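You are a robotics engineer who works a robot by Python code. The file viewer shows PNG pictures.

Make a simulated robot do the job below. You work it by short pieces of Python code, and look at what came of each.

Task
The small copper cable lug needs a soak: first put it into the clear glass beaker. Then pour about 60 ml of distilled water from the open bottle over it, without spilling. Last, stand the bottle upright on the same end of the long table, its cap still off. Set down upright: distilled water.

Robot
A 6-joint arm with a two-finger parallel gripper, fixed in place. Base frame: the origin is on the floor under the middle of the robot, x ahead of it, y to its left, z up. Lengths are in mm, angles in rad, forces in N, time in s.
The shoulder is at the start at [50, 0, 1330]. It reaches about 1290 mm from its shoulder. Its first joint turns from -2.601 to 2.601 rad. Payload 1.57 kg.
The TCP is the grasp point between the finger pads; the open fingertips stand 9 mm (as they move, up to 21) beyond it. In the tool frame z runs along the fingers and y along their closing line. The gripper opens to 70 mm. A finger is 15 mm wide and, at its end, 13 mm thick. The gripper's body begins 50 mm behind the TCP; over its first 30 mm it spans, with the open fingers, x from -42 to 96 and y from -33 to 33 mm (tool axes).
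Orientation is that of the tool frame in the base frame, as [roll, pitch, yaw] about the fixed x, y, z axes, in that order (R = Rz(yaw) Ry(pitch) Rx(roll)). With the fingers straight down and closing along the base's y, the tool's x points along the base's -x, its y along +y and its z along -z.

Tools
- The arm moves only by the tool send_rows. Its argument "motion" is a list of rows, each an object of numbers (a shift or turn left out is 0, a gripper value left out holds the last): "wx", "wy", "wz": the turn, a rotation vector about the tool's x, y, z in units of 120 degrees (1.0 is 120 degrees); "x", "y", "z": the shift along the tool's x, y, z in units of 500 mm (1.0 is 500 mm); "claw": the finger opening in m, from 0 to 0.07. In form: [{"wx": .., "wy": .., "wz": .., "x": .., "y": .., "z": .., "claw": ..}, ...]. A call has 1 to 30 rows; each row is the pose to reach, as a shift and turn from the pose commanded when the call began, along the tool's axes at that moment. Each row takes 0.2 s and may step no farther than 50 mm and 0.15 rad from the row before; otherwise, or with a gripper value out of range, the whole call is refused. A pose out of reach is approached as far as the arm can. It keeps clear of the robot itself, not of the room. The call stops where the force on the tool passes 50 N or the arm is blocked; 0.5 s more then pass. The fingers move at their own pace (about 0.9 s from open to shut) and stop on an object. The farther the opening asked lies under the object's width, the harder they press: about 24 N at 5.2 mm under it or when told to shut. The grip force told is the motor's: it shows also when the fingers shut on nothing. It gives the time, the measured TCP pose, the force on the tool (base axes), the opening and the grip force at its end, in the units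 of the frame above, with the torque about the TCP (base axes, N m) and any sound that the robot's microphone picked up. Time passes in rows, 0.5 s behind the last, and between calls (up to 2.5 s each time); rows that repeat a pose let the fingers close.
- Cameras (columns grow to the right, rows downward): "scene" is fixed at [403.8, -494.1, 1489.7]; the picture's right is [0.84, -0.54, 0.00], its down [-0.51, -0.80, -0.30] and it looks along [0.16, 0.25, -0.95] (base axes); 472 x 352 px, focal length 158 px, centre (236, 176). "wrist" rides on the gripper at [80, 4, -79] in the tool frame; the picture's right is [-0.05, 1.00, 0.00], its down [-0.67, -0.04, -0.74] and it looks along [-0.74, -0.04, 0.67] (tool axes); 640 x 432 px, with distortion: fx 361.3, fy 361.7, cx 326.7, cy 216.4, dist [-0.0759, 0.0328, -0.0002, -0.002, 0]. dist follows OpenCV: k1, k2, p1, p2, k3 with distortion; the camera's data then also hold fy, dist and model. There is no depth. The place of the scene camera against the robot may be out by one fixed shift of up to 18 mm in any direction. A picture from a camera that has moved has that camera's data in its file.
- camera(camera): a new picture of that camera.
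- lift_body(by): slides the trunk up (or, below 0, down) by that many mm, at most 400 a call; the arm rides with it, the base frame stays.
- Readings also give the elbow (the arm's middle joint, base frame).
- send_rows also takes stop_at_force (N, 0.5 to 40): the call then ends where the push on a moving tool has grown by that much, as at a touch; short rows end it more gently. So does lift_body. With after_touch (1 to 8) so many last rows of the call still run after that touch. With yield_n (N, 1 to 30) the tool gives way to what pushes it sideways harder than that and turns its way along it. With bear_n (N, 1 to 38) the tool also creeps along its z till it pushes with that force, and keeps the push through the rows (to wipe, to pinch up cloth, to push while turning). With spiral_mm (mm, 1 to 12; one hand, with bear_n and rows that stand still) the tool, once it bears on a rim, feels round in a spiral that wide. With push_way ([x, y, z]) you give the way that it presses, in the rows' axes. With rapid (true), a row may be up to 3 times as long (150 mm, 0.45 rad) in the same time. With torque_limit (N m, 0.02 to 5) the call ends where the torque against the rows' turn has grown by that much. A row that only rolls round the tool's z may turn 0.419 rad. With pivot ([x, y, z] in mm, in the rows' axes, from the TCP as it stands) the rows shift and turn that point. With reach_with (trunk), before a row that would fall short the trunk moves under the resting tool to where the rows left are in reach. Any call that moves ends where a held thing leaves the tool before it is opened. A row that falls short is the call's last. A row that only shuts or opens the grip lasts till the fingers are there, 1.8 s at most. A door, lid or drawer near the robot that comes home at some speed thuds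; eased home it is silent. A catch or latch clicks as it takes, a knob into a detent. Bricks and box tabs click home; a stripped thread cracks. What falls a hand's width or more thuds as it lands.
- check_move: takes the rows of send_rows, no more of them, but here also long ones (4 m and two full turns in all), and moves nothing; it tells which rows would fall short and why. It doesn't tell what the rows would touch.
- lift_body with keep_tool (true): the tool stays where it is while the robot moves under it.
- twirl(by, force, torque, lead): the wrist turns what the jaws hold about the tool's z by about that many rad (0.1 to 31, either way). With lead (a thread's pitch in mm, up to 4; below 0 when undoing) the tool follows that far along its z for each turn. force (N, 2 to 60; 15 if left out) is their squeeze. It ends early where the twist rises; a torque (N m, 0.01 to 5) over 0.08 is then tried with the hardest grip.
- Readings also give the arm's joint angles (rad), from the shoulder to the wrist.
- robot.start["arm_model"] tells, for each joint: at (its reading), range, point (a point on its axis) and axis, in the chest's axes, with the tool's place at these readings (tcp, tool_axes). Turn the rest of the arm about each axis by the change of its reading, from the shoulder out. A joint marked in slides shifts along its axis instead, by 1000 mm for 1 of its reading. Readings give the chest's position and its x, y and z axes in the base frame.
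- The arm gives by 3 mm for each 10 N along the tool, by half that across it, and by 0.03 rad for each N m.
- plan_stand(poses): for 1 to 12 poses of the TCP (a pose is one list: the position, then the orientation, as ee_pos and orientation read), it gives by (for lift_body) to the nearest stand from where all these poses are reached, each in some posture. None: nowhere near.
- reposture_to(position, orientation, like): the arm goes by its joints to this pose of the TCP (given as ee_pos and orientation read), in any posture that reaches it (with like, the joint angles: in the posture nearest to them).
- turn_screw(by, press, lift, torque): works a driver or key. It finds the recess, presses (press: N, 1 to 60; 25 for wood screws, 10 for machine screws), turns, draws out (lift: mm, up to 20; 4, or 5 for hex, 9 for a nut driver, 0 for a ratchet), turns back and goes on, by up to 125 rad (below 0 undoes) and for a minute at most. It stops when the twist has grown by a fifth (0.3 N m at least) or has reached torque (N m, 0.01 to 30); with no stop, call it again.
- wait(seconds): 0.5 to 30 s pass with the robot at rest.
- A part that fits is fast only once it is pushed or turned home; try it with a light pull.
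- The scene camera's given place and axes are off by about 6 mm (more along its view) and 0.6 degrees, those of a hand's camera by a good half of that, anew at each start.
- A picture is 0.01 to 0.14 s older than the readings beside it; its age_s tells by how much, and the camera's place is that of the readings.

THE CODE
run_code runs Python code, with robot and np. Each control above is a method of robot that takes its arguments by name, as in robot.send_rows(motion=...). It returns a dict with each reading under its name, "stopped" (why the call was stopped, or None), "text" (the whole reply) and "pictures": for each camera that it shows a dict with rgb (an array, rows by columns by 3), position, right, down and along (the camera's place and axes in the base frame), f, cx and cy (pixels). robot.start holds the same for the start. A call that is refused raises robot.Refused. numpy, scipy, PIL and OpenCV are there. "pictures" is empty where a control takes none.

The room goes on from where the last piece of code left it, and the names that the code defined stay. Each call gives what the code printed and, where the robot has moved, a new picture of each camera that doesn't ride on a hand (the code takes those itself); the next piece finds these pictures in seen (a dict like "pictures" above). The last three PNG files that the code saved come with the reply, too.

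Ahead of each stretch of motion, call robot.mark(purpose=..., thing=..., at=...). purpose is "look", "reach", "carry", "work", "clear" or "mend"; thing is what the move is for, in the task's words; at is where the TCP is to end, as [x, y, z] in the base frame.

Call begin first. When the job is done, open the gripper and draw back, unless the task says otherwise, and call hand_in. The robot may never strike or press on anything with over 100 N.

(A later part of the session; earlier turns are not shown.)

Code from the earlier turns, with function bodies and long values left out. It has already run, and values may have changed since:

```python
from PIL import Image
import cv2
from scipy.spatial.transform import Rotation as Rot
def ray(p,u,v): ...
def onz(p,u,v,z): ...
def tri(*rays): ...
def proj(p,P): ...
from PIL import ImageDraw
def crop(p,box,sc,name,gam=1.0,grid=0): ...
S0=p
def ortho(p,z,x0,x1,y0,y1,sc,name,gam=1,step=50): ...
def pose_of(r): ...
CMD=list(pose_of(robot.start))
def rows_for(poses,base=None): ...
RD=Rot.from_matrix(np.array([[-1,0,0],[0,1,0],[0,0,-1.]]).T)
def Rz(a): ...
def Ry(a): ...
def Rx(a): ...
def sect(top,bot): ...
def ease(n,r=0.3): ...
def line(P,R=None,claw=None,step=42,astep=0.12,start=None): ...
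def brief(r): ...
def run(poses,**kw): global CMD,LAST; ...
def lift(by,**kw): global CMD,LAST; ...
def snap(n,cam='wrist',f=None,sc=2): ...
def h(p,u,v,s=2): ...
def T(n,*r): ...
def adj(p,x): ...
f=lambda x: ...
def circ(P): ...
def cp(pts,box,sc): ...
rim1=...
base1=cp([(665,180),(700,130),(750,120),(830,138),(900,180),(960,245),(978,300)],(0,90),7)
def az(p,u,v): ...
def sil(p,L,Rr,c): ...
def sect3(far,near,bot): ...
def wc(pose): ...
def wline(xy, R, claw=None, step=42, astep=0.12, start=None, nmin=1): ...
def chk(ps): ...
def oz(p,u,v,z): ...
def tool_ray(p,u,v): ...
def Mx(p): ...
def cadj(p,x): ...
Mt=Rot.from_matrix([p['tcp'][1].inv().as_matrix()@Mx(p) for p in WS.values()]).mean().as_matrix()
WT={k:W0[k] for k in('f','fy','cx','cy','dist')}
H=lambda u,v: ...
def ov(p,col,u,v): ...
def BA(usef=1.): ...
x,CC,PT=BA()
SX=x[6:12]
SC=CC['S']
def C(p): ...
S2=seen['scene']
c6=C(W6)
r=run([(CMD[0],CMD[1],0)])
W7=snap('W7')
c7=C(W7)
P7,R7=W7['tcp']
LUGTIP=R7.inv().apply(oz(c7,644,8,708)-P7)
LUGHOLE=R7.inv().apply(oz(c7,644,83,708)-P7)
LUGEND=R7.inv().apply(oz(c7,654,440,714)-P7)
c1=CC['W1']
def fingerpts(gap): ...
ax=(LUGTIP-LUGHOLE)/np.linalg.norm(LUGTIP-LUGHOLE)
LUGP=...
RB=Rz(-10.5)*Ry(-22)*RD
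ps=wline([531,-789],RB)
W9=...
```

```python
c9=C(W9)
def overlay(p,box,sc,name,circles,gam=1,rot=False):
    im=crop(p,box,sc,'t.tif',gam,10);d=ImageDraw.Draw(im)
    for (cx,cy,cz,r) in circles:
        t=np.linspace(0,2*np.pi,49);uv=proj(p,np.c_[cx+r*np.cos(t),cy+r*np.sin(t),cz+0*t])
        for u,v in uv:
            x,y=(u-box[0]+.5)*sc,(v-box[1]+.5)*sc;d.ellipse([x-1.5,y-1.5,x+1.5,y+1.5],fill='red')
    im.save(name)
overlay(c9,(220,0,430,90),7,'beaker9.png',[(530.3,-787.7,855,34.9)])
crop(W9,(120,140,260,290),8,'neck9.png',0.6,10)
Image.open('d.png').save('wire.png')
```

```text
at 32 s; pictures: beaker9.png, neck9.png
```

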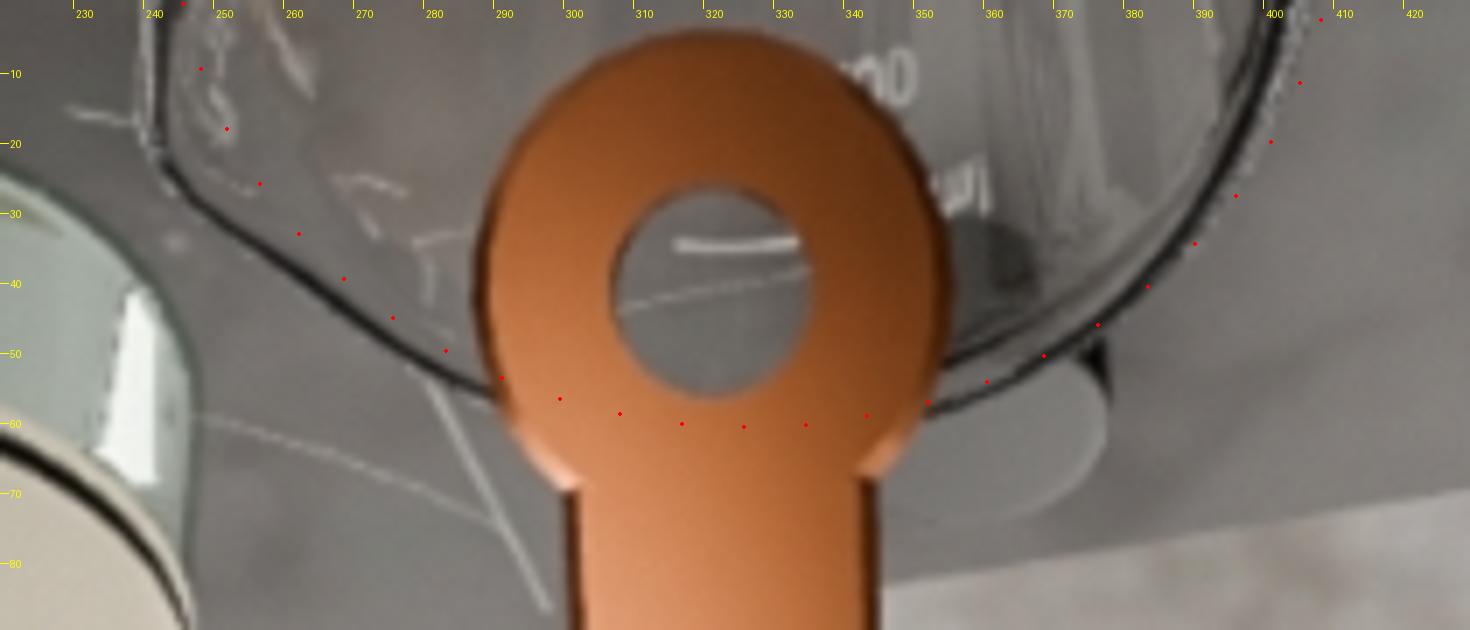

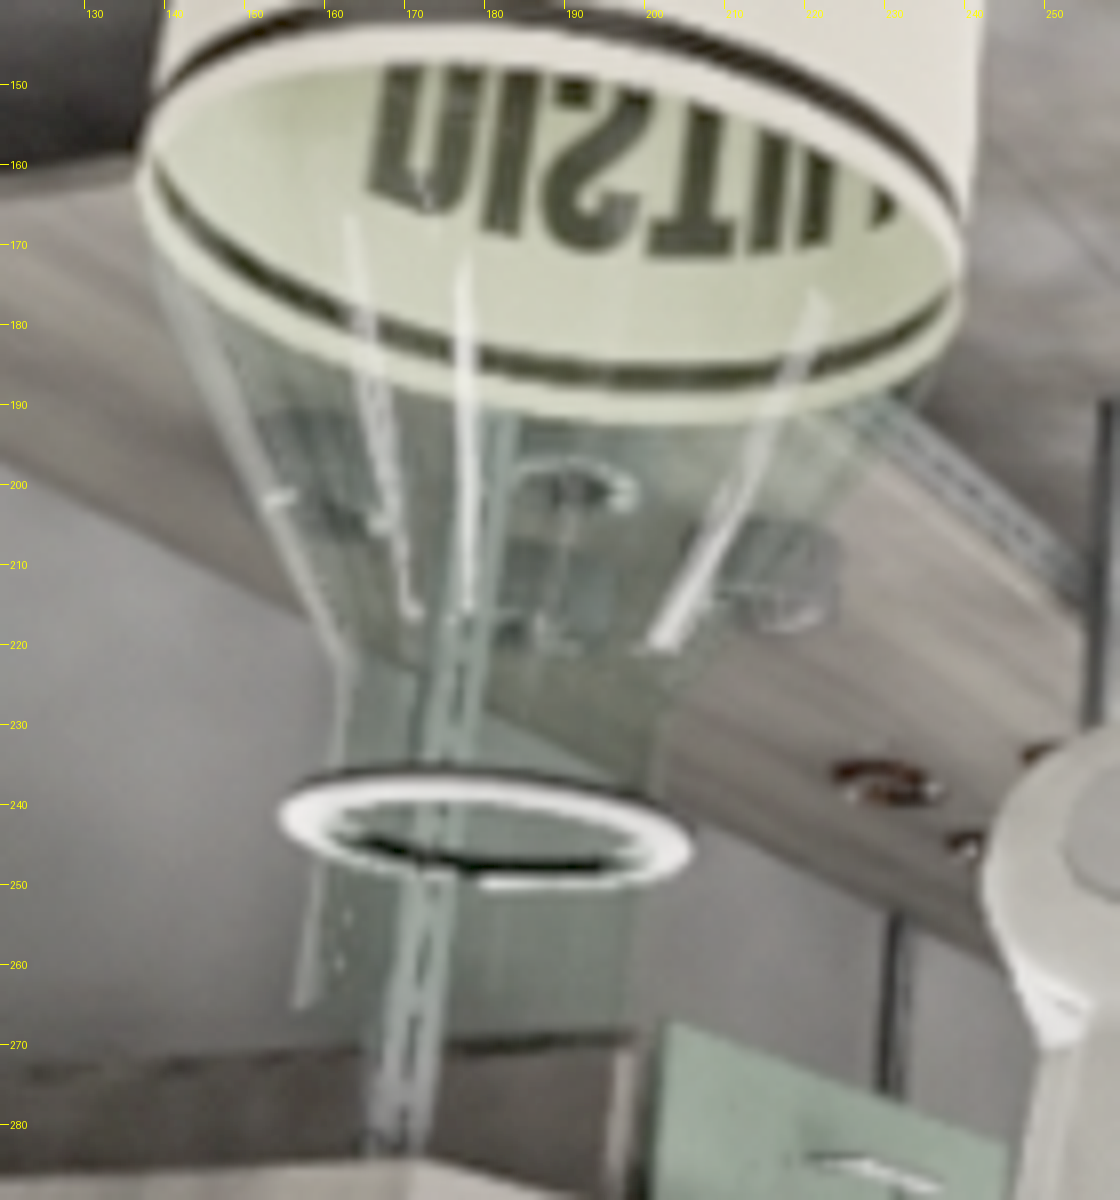

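View /workdir/runs/start0/wire.png

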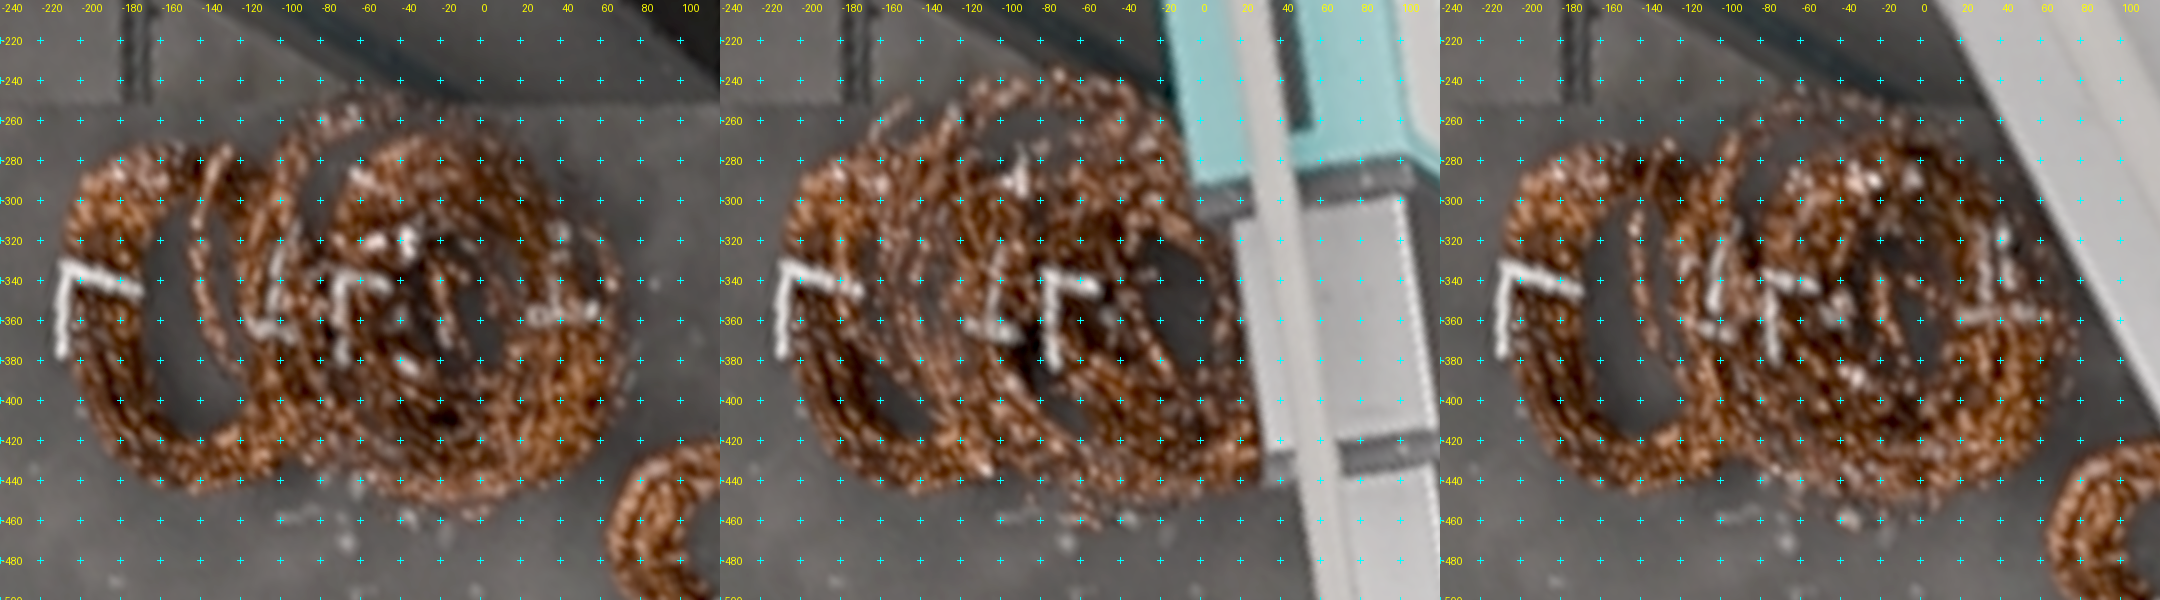

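```python
def tcp_cam(p):
    R=Mx(p)@Mt.T;return np.array(p['position'])-R@WT['position']
print(tcp_cam(W9),CMD[0])
a=1.522; er=np.array([np.cos(a),-np.sin(a),0]); el=np.array([np.sin(a),np.cos(a),0]); O=np.array([50,0,1079.4])
print(sect3((255,792),(457,672),(593,668)));print(sect3((260,827),(470,700),(610,692)));print(sect3((500,1232),(638,1125),(715,1068)))
lift(-62)
W10=snap('W10',f='b.png');c10=C(W10);print(tcp_cam(W10))
overlay(c10,(190,0,460,200),5,'beaker10.png',[(530.3,-788.7,855,34.9)])
```

```text
[ 533.762 -791.11   950.807] [ 531.    -789.     950.236]
('w', np.float64(45.19048916241091), 'top', np.float64(42.889367282359956), 'bot', np.float64(-46.293962449641754), 'rad', np.float64(317.5563587733481))
('w', np.float64(46.46547996169318), 'top', np.float64(43.96967579882846), 'bot', np.float64(-48.747667094843905), 'rad', np.float64(334.32079587145483))
('w', np.float64(29.762416015567574), 'top', np.float64(24.749934400990412), 'bot', np.float64(-29.73119868499265), 'rad', np.float64(531.111145397362))
{'stopped': None, 't': 33.2, 'ee_pos': [533.5, -791.5, 888.1], 'orientation': [-3.137, 0.381, 2.957], 'wrist_force': [0.3, -0.6, 0.5], 'moment': [-0.02, -0.01, -0.02], 'finger_gap': 14.0, 'grip_force': 23.8, 'joint angles': [1.08, 0.0, 0.202, 0.199, 0.298, -1.332, -0.932], 'chest position': [0.1, 0.2, 1062.4]}
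[ 534.026 -791.278  889.344]
at 33 s; pictures: scene, b.png, beaker10.png
```

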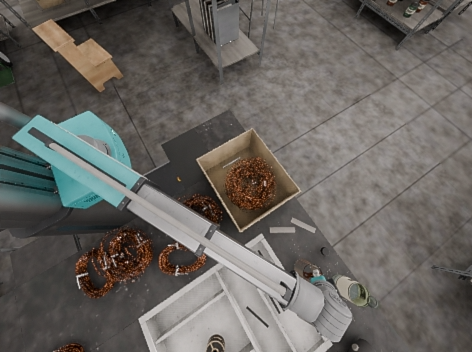

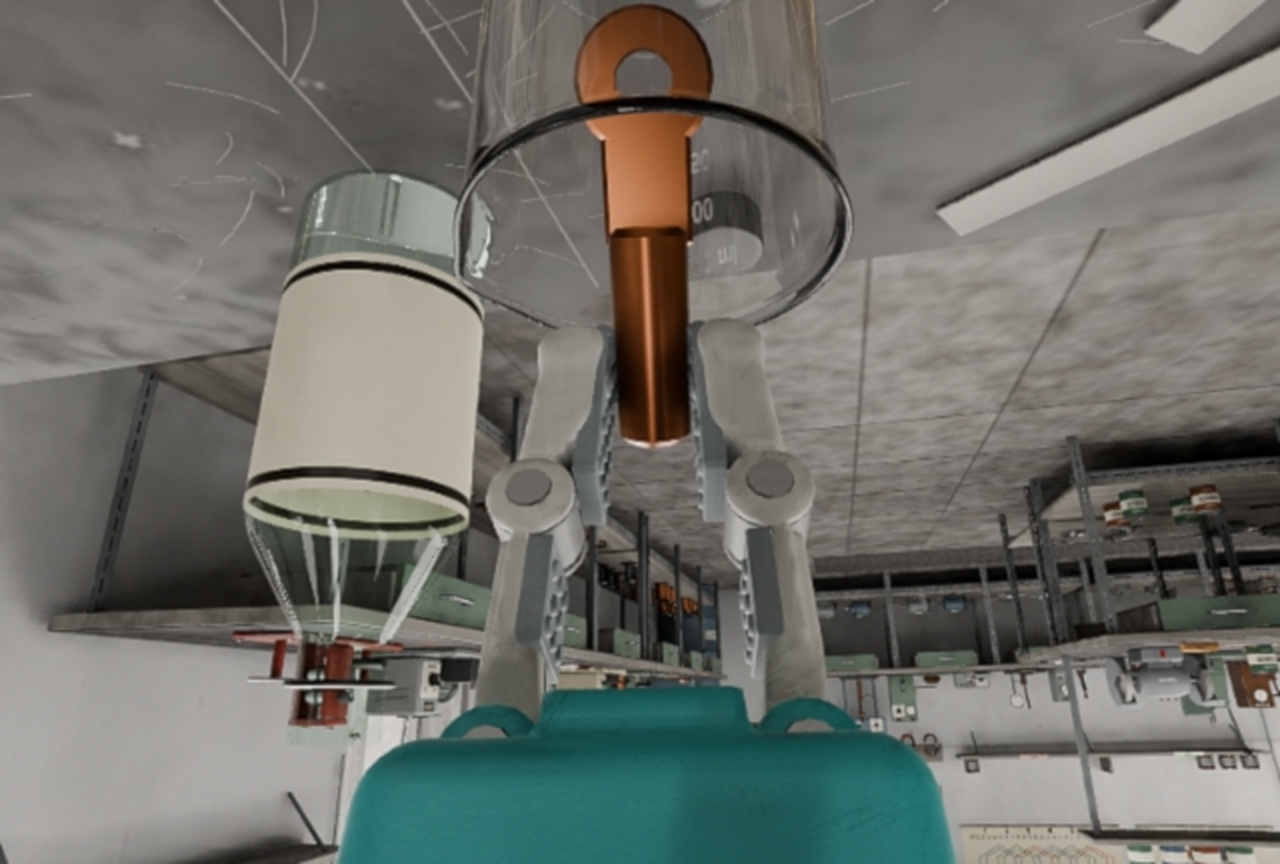

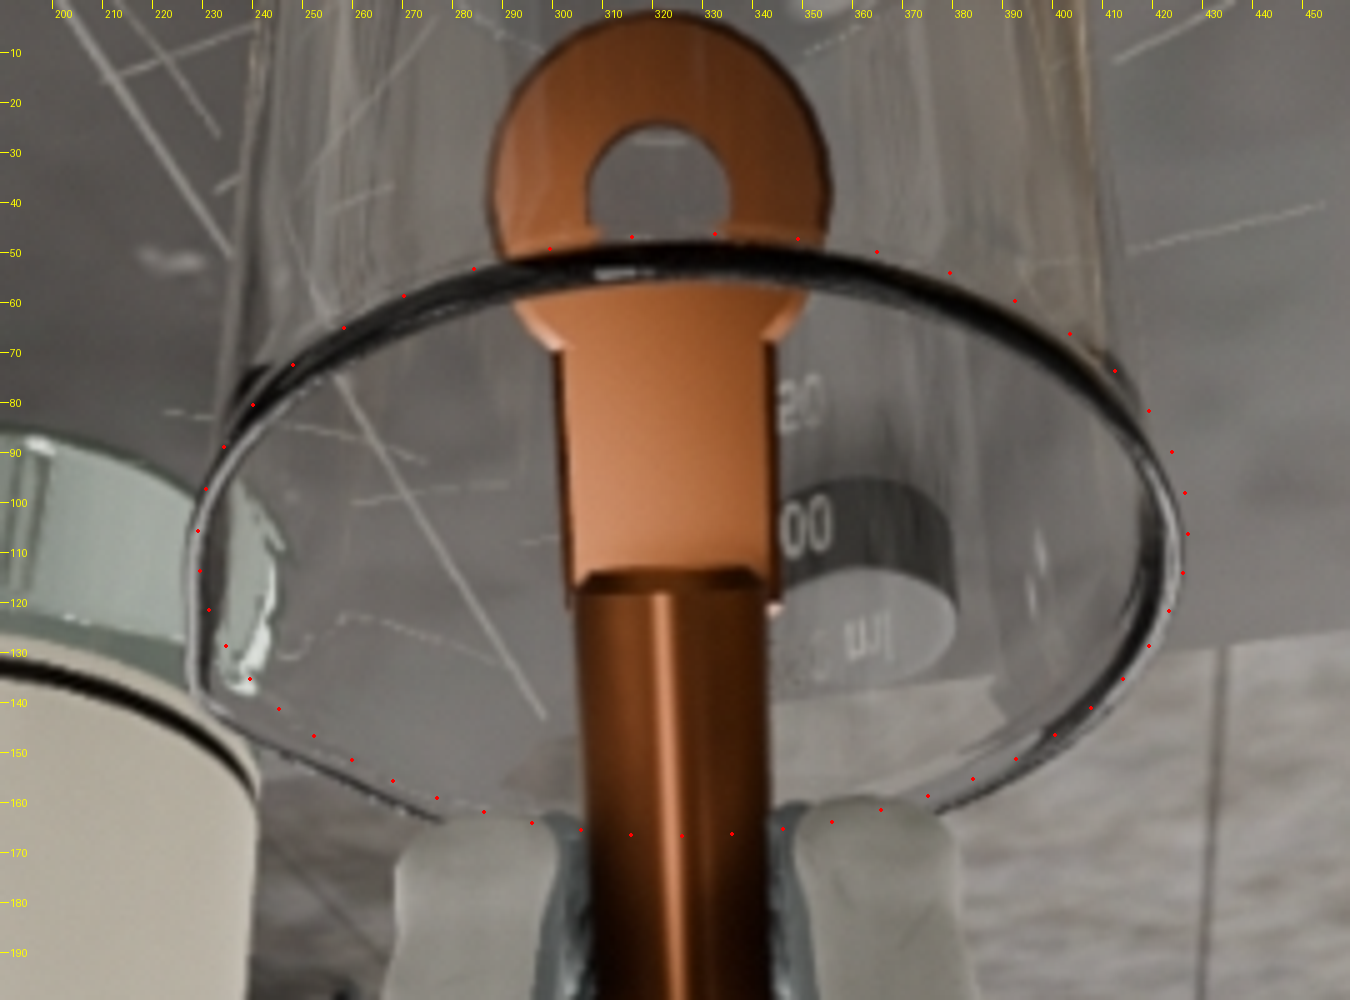

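```python
r=lift(-54,stop_at_force=3.5)
W11=snap('W11',f='b.png');print(tcp_cam(W11))
```

```text
{'stopped': None, 't': 37.0, 'ee_pos': [532.5, -792.5, 835.4], 'orientation': [-3.137, 0.381, 2.957], 'wrist_force': [0.0, -0.5, -0.1], 'moment': [-0.01, 0.0, -0.01], 'finger_gap': 14.0, 'grip_force': 24.6, 'joint angles': [1.08, 0.0, 0.202, 0.199, 0.3, -1.332, -0.932], 'chest position': [0.7, -0.6, 1009.5]}
[ 534.221 -792.991  836.247]
at 37 s; pictures: scene, b.png
```

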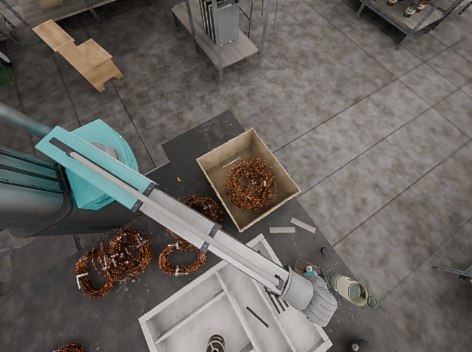

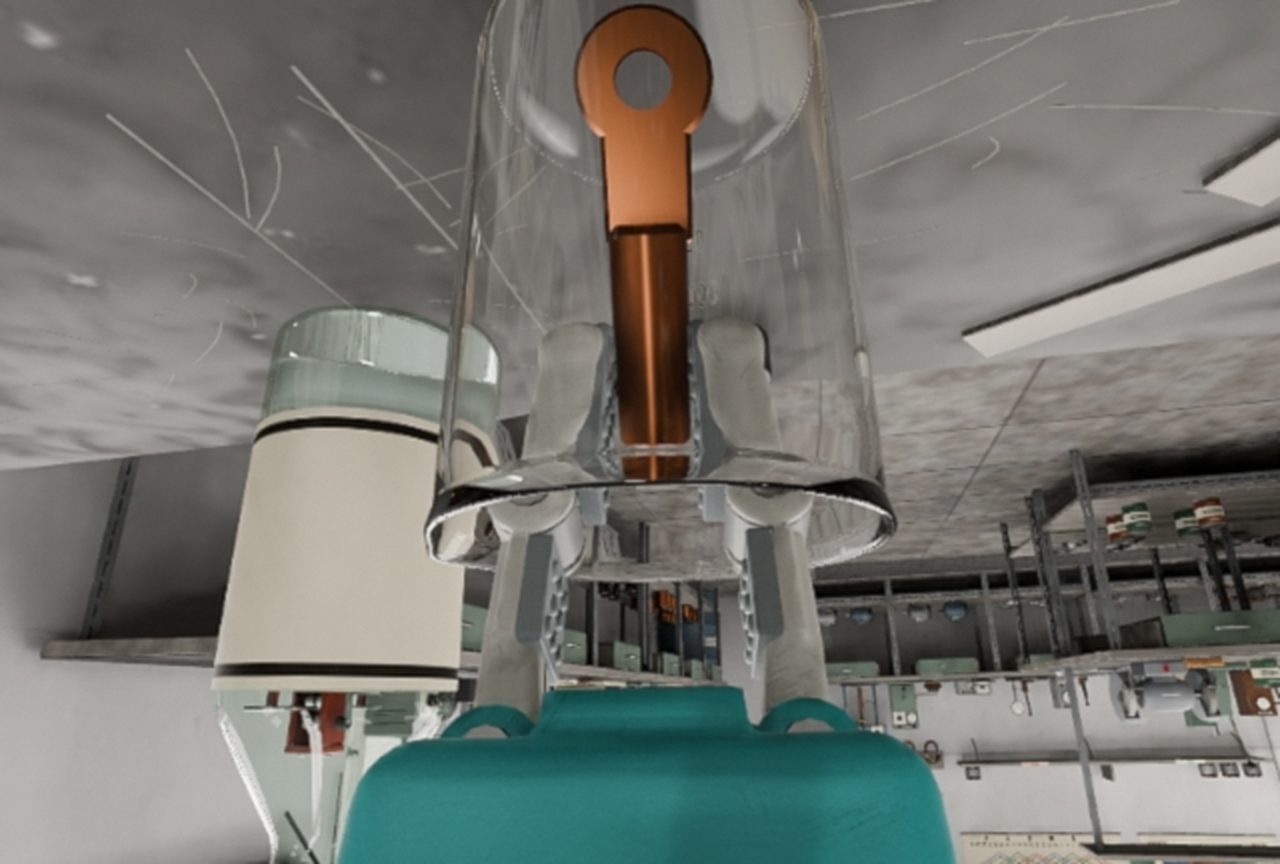

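```python
robot.mark(purpose='clear',thing='small copper cable lug',at=[531,-789,960])
r=run([(CMD[0],CMD[1],19)])
W12=snap('W12',f='b.png')
```

```text
{'stopped': None, 't': 37.6, 'ee_pos': [533.6, -792.2, 832.6], 'orientation': [-3.137, 0.381, 2.957], 'wrist_force': [0.0, -0.4, -0.7], 'mean force': [-0.08, 0.14, -0.34], 'moment': [-0.02, -0.02, 0.01], 'finger_gap': 19.1, 'grip_force': 0.0, 'joint angles': [1.08, 0.0, 0.202, 0.199, 0.3, -1.332, -0.932], 'chest position': [0.9, 0.5, 1007.2]}
  >> joints allow a turn about the tool's z of: [3.84, -1.92]
at 38 s; pictures: scene, b.png
```

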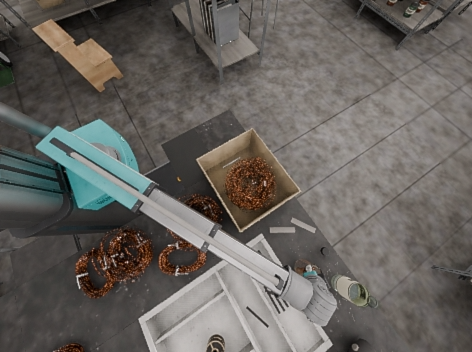

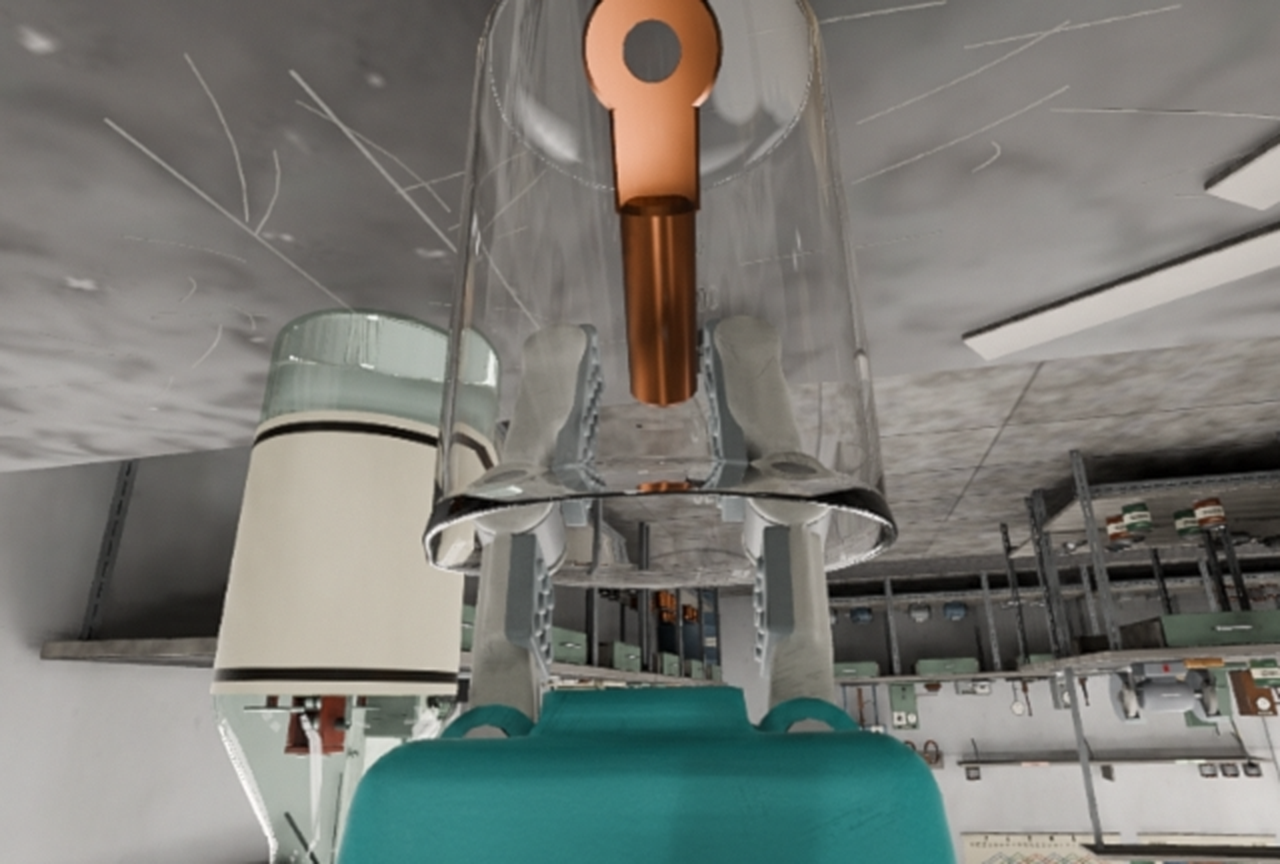

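```python
c11=C(W11);c12=C(W12)
ring=T('ring',ray(CC['W1'],22.2,251),ray(CC['W2'],197.5,326),ray(c9,180,243.5),h(c10,339,684.5),ray(SC,372.3,301.5))
BC=ring[:2]
for p,L,Rr in ((c9,[H(309,150),H(282,285)],[H(494,200),H(485,300)]),(c10,[H(280,300),H(249,470)],[H(483,330),H(472,480)]),(c11,[H(250,460),H(218,650)],[H(462,590),H(460,660)])):
    print(sil(p,L,Rr,BC))
print('ring',sil(c9,[(154.3,241.5)],[(206,245.5)],BC)[3],sil(c10,[H(284,683)],[H(395,686)],BC)[3])
print('neck',sil(c9,[(156.6,260)],[(198.7,260)],BC)[3],sil(c10,[H(289,735)],[H(376,735)],BC)[3])
def side(p,c,sc=5,z0=750,z1=960,w=50,gam=.7):
    d=np.r_[np.array(c)-p['position'][:2],0];d/=np.linalg.norm(d);e=np.array([d[1],-d[0],0])
    S,Z=np.meshgrid(np.arange(-w,w,1/sc),np.arange(z1,z0,-1/sc))
    uv=proj(p,np.r_[c,0]+S.reshape(-1,1)*e+Z.reshape(-1,1)*[0,0,1]).astype('f4')
    im=cv2.remap(p['rgb'],uv[:,0].reshape(S.shape),uv[:,1].reshape(S.shape),cv2.INTER_CUBIC)
    im=Image.fromarray((255*(im/255.)**gam).astype('u1'));dr=ImageDraw.Draw(im)
    for z in range(z0,z1,10):
        dr.text((0,(z1-z)*sc-5),str(z),fill='yellow')
        for s in range(-w+10,w,10):dr.ellipse([(s+w)*sc-1,(z1-z)*sc-1,(s+w)*sc+1,(z1-z)*sc+1],fill='red')
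    return np.array(im)
Image.fromarray(np.hstack([side(p,BC,6) for p in (c9,c10,c11)])).save('side.png')
overlay(SC,(322,266,388,316),20,'sb.png',[(*BC,762,34),(*BC,877,34.5),(*BC,926,17)])
```

```text
ring [ 620.325 -909.139  927.122] [0.6 1.2 1.2 0.4 0.6]
(array([-44.111, -44.127]), array([-27.841, -27.94 ]), 'dia', np.float64(69.14874541043243), 'mid', np.float64(-36.005143608339395), np.float64(-36.07271283680497))
(array([-43.925, -43.923]), array([-27.745, -27.785]), 'dia', np.float64(68.69982626361734), 'mid', np.float64(-35.844291908906584), np.float64(-36.0154153957822))
(array([-44.051, -44.009]), array([-28.068, -27.885]), 'dia', np.float64(67.96880484541849), 'mid', np.float64(-36.003283089676465), np.float64(-35.75905699961728))
ring 32.0202263569255 31.285593386185933
neck 25.43345413803967 23.92704684952829
at 38 s; pictures: side.png, sb.png
```

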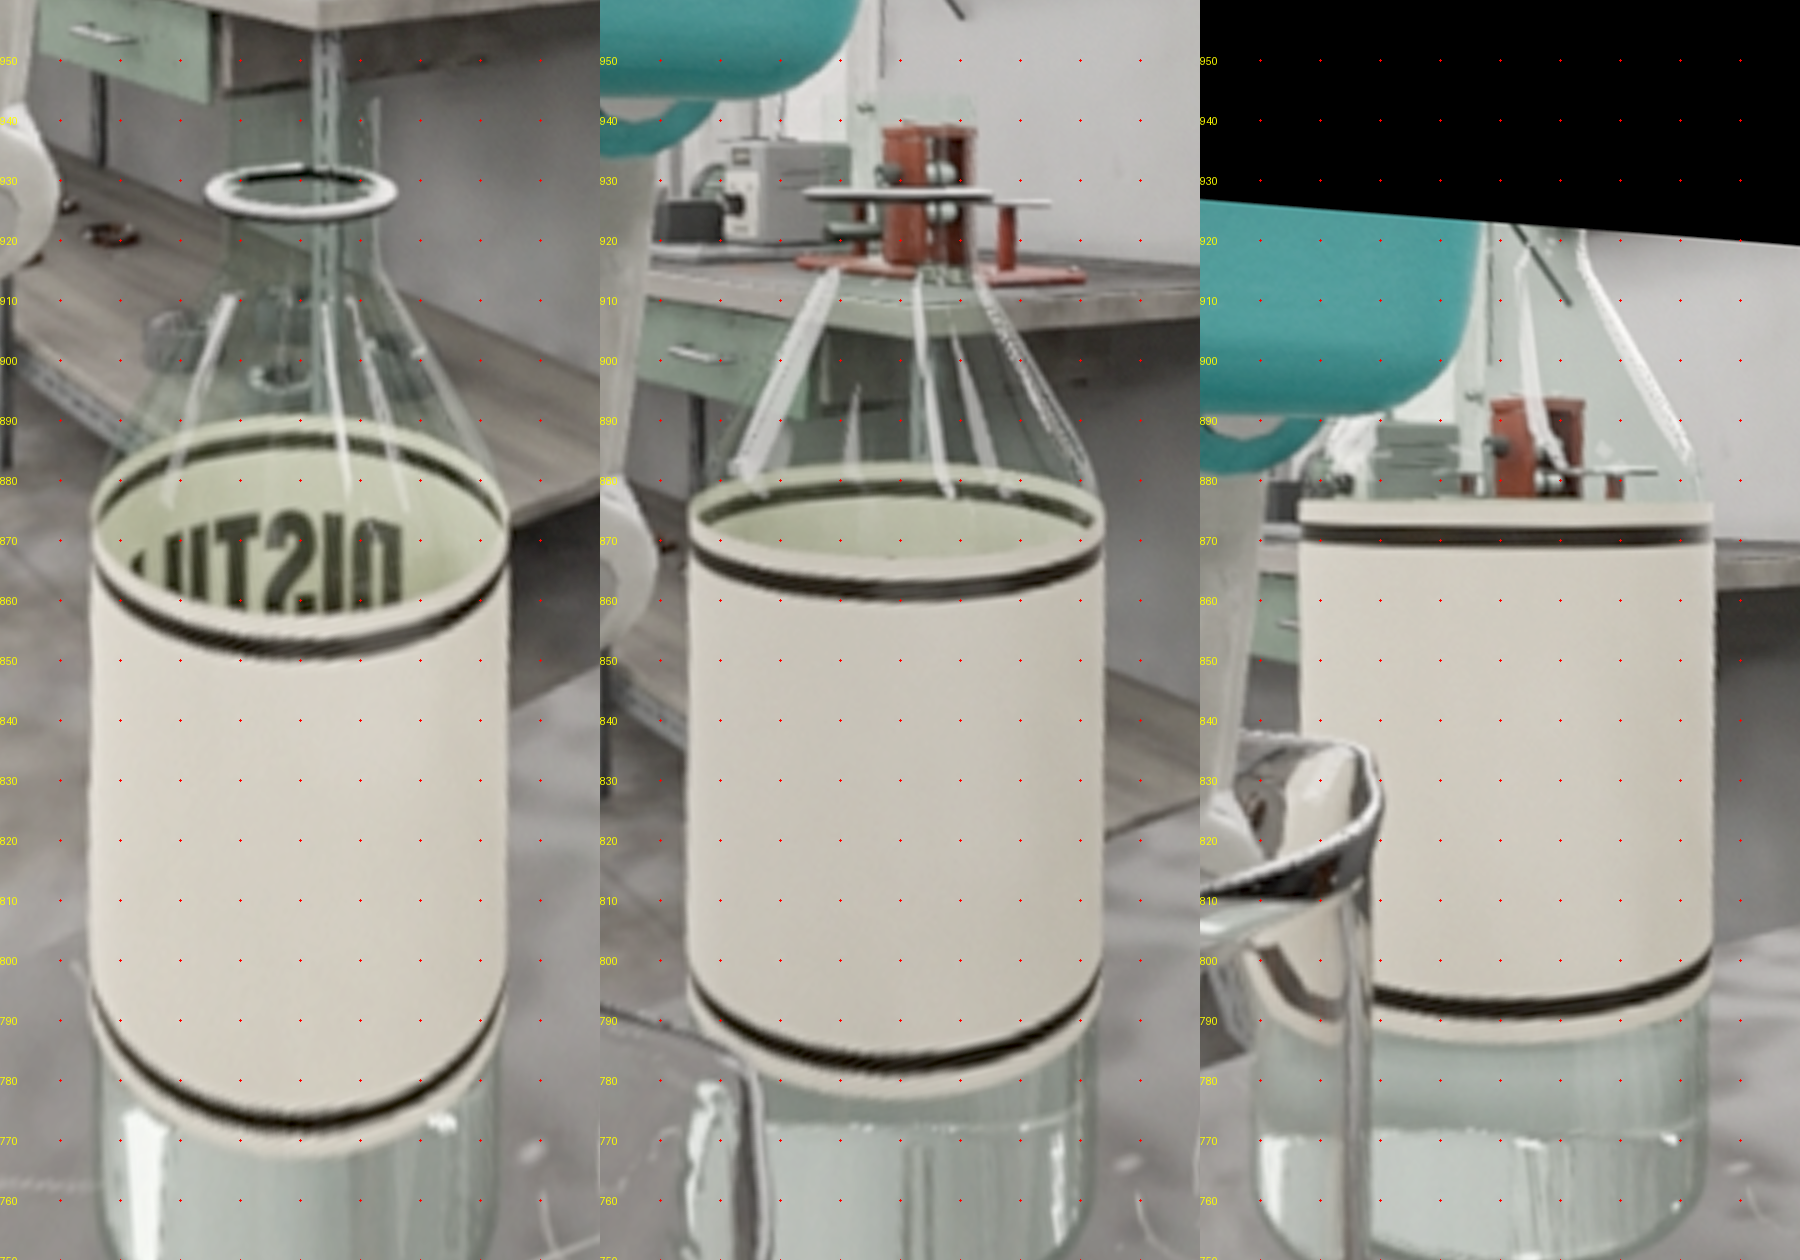

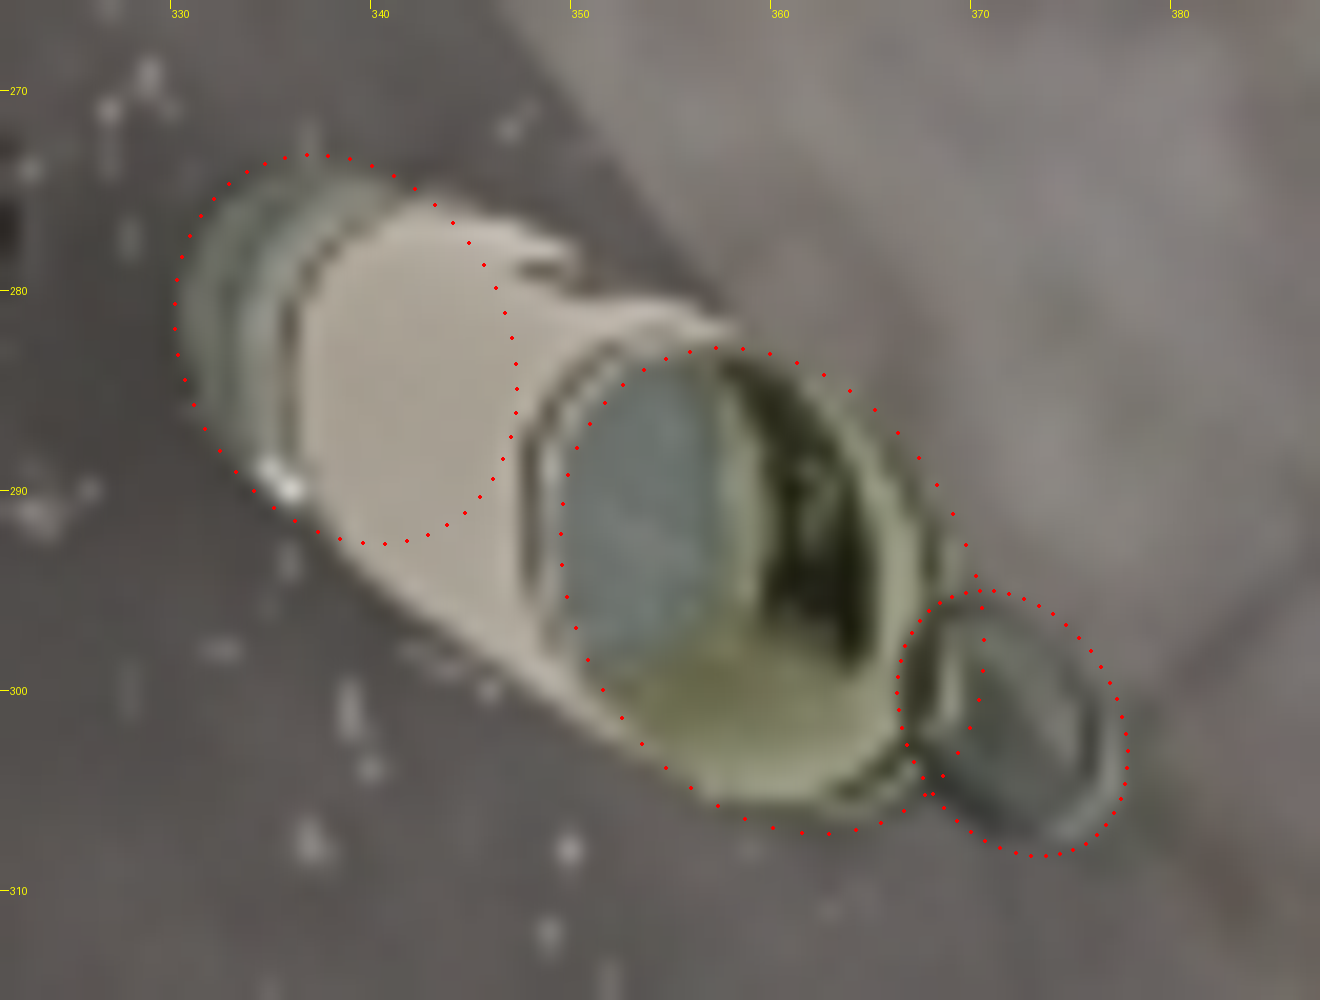

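```python
def ik(P,R):
    w=wc((P,R));a=np.arctan2(w[1],w[0]-50);rad=np.hypot(w[0]-50,w[1])
    Ra=Rot.from_euler('z',a);z=Ra.inv().apply(R.apply([0,0,1]))
    pitch=-np.arccos(z[0]);roll=np.arctan2(z[1],-z[2])
    R0=Ra*Rot.from_euler('x',roll)*Rot.from_euler('y',-(pitch+np.pi/2))*RD
    last=(R0.inv()*R).as_rotvec()[2]
    return np.array([-a,rad,roll,pitch,last,w[2]])
print(ik(*CMD))
def RT(psi,q,phi=0): return Rz(psi)*Ry(q-90)*RD*Rz(-phi)
for psi in (-10,):
    R=RT(psi,7);print('grasp',psi,ik(np.r_[BC,925]-R.apply([0,0,4]),R))
for psi in (-10,-20,-25,-30,-35,-40):
    R=RT(psi,20.5,98);print(psi,ik(np.array([515,-815,893])-R.apply([0,0,4]),R))
# bottle volume model
def prof(hh,t=.4): return np.interp(hh,[0,114,154,182],[34,34,12.5,12.5])-t
def vol(th,head=0):
    hh=np.arange(1.25,182,.5);r=prof(hh);th=np.radians(th)
    d=np.clip(((182-hh)*np.cos(th)+head)/np.sin(th)-prof(182),-r,r)
    return ((r*r*np.arccos(-d/r)+d*np.sqrt(r*r-d*d)).sum()*.5)/1000
print([(t,round(vol(t))) for t in (70,75,80,82,84,85,86,87,88,89,90,91,92,94)])
overlay(SC,(322,266,388,316),20,'sb.png',[(*BC,805,33.6),(*BC,825,33.6)])
ims=[ortho(p,870,140,400,-520,-260,2.2,'t.tif',0.7,20) for p in (CC['W2'],CC['W3'],SC)]
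Image.fromarray(np.hstack([np.array(i) for i in ims])).save('stackB.png')
```

```text
[   1.082  879.063    0.306   -1.336   -0.936 1006.784]
grasp -10 [  1.157 957.015   1.424  -0.988  -1.49  948.167]
-10 [  1.217 835.868   1.162  -1.079  -3.08  959.574]
-20 [  1.195 810.727   1.108  -0.901  -2.98  959.574]
-25 [  1.181 799.633   1.067  -0.811  -2.918 959.574]
-30 [  1.166 789.699   1.013  -0.723  -2.844 959.574]
-35 [  1.15  781.045   0.941  -0.637  -2.751 959.574]
-40 [  1.132 773.782   0.844  -0.555  -2.634 959.574]
[(70, 427), (75, 382), (80, 303), (82, 268), (84, 231), (85, 213), (86, 195), (87, 177), (88, 159), (89, 142), (90, 125), (91, 108), (92, 92), (94, 63)]
at 38 s; pictures: sb.png, stackB.png
```

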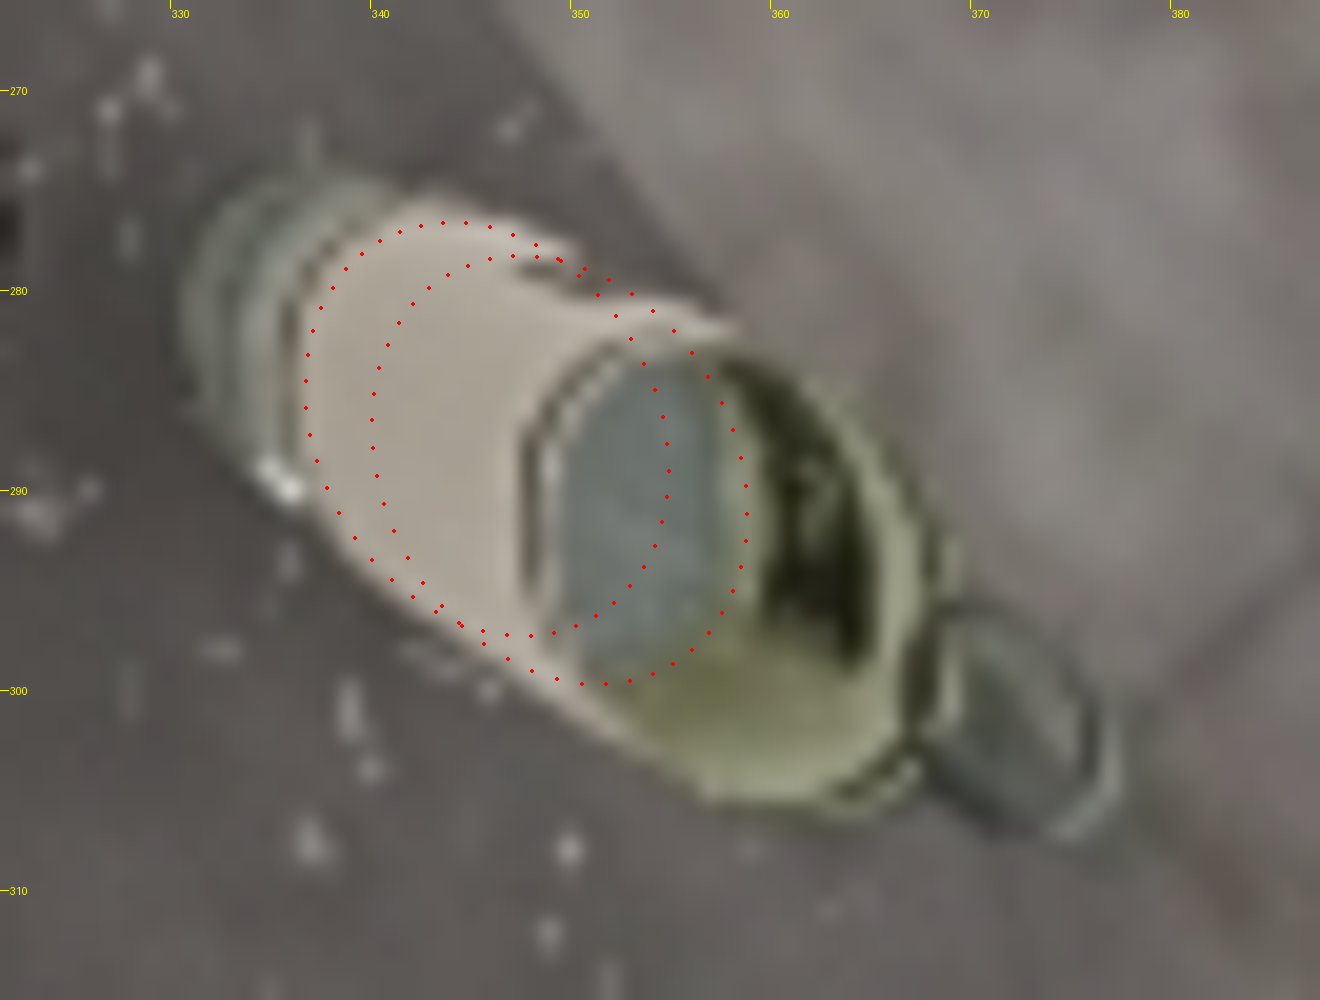

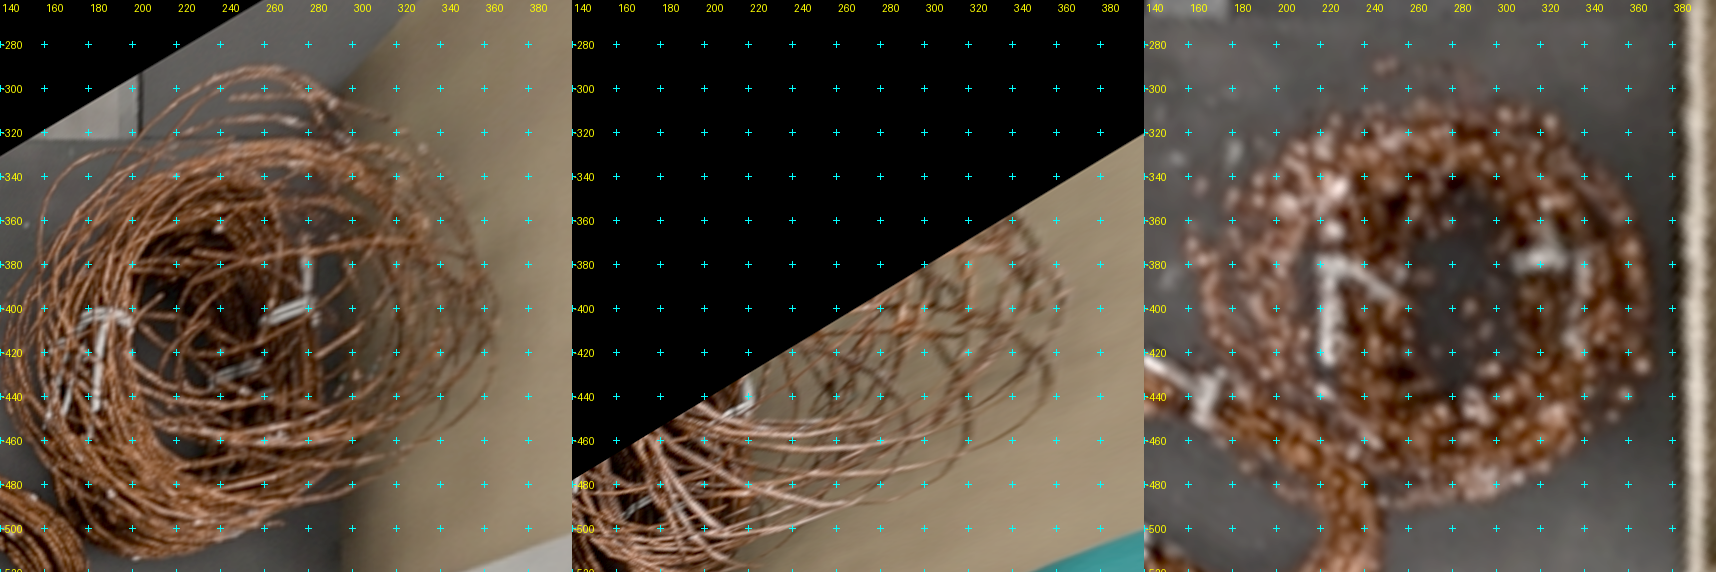

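```python
BK=np.array([530.8,-789.3]);RIM=855.5;TAB=762
def boxpts(x0,x1,y0,y1,z0,z1,s=6):
    return np.stack(np.meshgrid(*[np.linspace(a,b,max(2,int((b-a)/s)+1)) for a,b in((x0,x1),(y0,y1),(z0,z1))]),-1).reshape(-1,3)
def handpts(gap):
    return np.vstack([boxpts(-8,8,gap/2,gap/2+14,-55,19,4),boxpts(-8,8,-gap/2-14,-gap/2,-55,19,4),boxpts(-42,42,-35,35,-190,-50),boxpts(40,115,-25,30,-115,-58)])
def clr_beaker(P):
    r=np.hypot(*(P[:,:2]-BK).T);return np.hypot(np.maximum(abs(r-33)-2,0),np.maximum(P[:,2]-RIM,0)).min()
def clr_bottle(P):
    r=np.hypot(*(P[:,:2]-BC).T);return np.hypot(np.maximum(r-prof(P[:,2]-TAB,0),0),np.maximum(P[:,2]-944,0)).min()
PG=7;ZG=4
RG=RT(-12,PG);TG=np.r_[BC,925]-RG.apply([0,0,ZG])
st=[CMD[0]+[0,0,60],CMD[1]]
ps=wline(TG[:2]-[2,-1.5],RG,claw=58,start=st)
ps=[(a,b,19 if i<2 else c) for i,(a,b,c) in enumerate(ps)]
cl=[(round(clr_beaker(a+b.apply(handpts(c)))),round(clr_bottle(a+b.apply(handpts(c))))) for a,b,c in ps];print(cl)
if min(c[0] for c in cl)>8 and min(c[1] for c in cl)>15:
    robot.mark(purpose='clear',thing='small copper cable lug',at=[531,-789,894])
    lift(60);W13=snap('W13',f='a.png')
    robot.mark(purpose='reach',thing='open bottle of distilled water',at=TG.tolist())
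    if chk(ps): run(ps)
```

```text
[(21, 88), (25, 78), (35, 54), (51, 41), (48, 24), (44, 9), (47, 11), (54, 30), (64, 52), (77, 72), (87, 66), (91, 64)]
at 38 s; pictures: none, as the robot has not moved
```

```python
st=[CMD[0]+[0,0,90],CMD[1]]
ps=wline(TG[:2]-[2,-1.5],RG,claw=58,start=st)
cl=[(round(clr_beaker(a+b.apply(handpts(c)))),round(clr_bottle(a+b.apply(handpts(c))))) for a,b,c in ps];print(cl)
if min(c[0] for c in cl)>8 and min(c[1] for c in cl)>15:
    robot.mark(purpose='clear',thing='small copper cable lug',at=[531,-789,924])
    lift(90);W13=snap('W13',f='a.png')
    robot.mark(purpose='reach',thing='open bottle of distilled water',at=TG.tolist())
    if chk(ps):
        run(ps);lift(985-CMD[0][2]);W14=snap('W14',f='b.png');print(TG,tcp_cam(W14))
```

```text
[(50, 92), (55, 81), (65, 62), (80, 43), (75, 29), (73, 27), (77, 40), (84, 60), (93, 82), (105, 78), (115, 71), (119, 69)]
{'stopped': None, 't': 39.2, 'ee_pos': [532.9, -792.8, 925.9], 'orientation': [-3.138, 0.383, 2.957], 'wrist_force': [-0.4, -0.6, 0.2], 'moment': [0.0, -0.01, 0.03], 'finger_gap': 19.1, 'grip_force': 0.0, 'joint angles': [1.082, 0.0, 0.202, 0.199, 0.304, -1.333, -0.934], 'chest position': [0.6, 0.7, 1098.1]}
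12 every row is in reach
{'stopped': None, 't': 42.0, 'ee_pos': [617.1, -910.8, 1074.4], 'orientation': [-3.132, 1.454, 2.935], 'wrist_force': [0.0, 0.3, -0.7], 'moment': [-0.01, 0.03, 0.0], 'finger_gap': 58.2, 'grip_force': 0.1, 'joint angles': [1.154, 0.0, 0.237, 0.234, 1.426, -0.944, -1.487], 'chest position': [0.4, -0.8, 1096.1]}
  >> joints allow a turn about the tool's z of: [4.363, -1.396]
{'stopped': None, 't': 43.5, 'ee_pos': [615.2, -908.6, 985.8], 'orientation': [-3.132, 1.452, 2.935], 'wrist_force': [-1.0, -1.1, -1.4], 'moment': [0.0, 0.01, -0.01], 'finger_gap': 58.2, 'grip_force': 0.0, 'joint angles': [1.154, 0.0, 0.237, 0.236, 1.424, -0.946, -1.485], 'chest position': [0.1, 0.9, 1007.7]}
[ 616.441 -908.313  925.487] [ 616.508 -909.879  986.219]
at 44 s; pictures: scene, a.png, b.png
```

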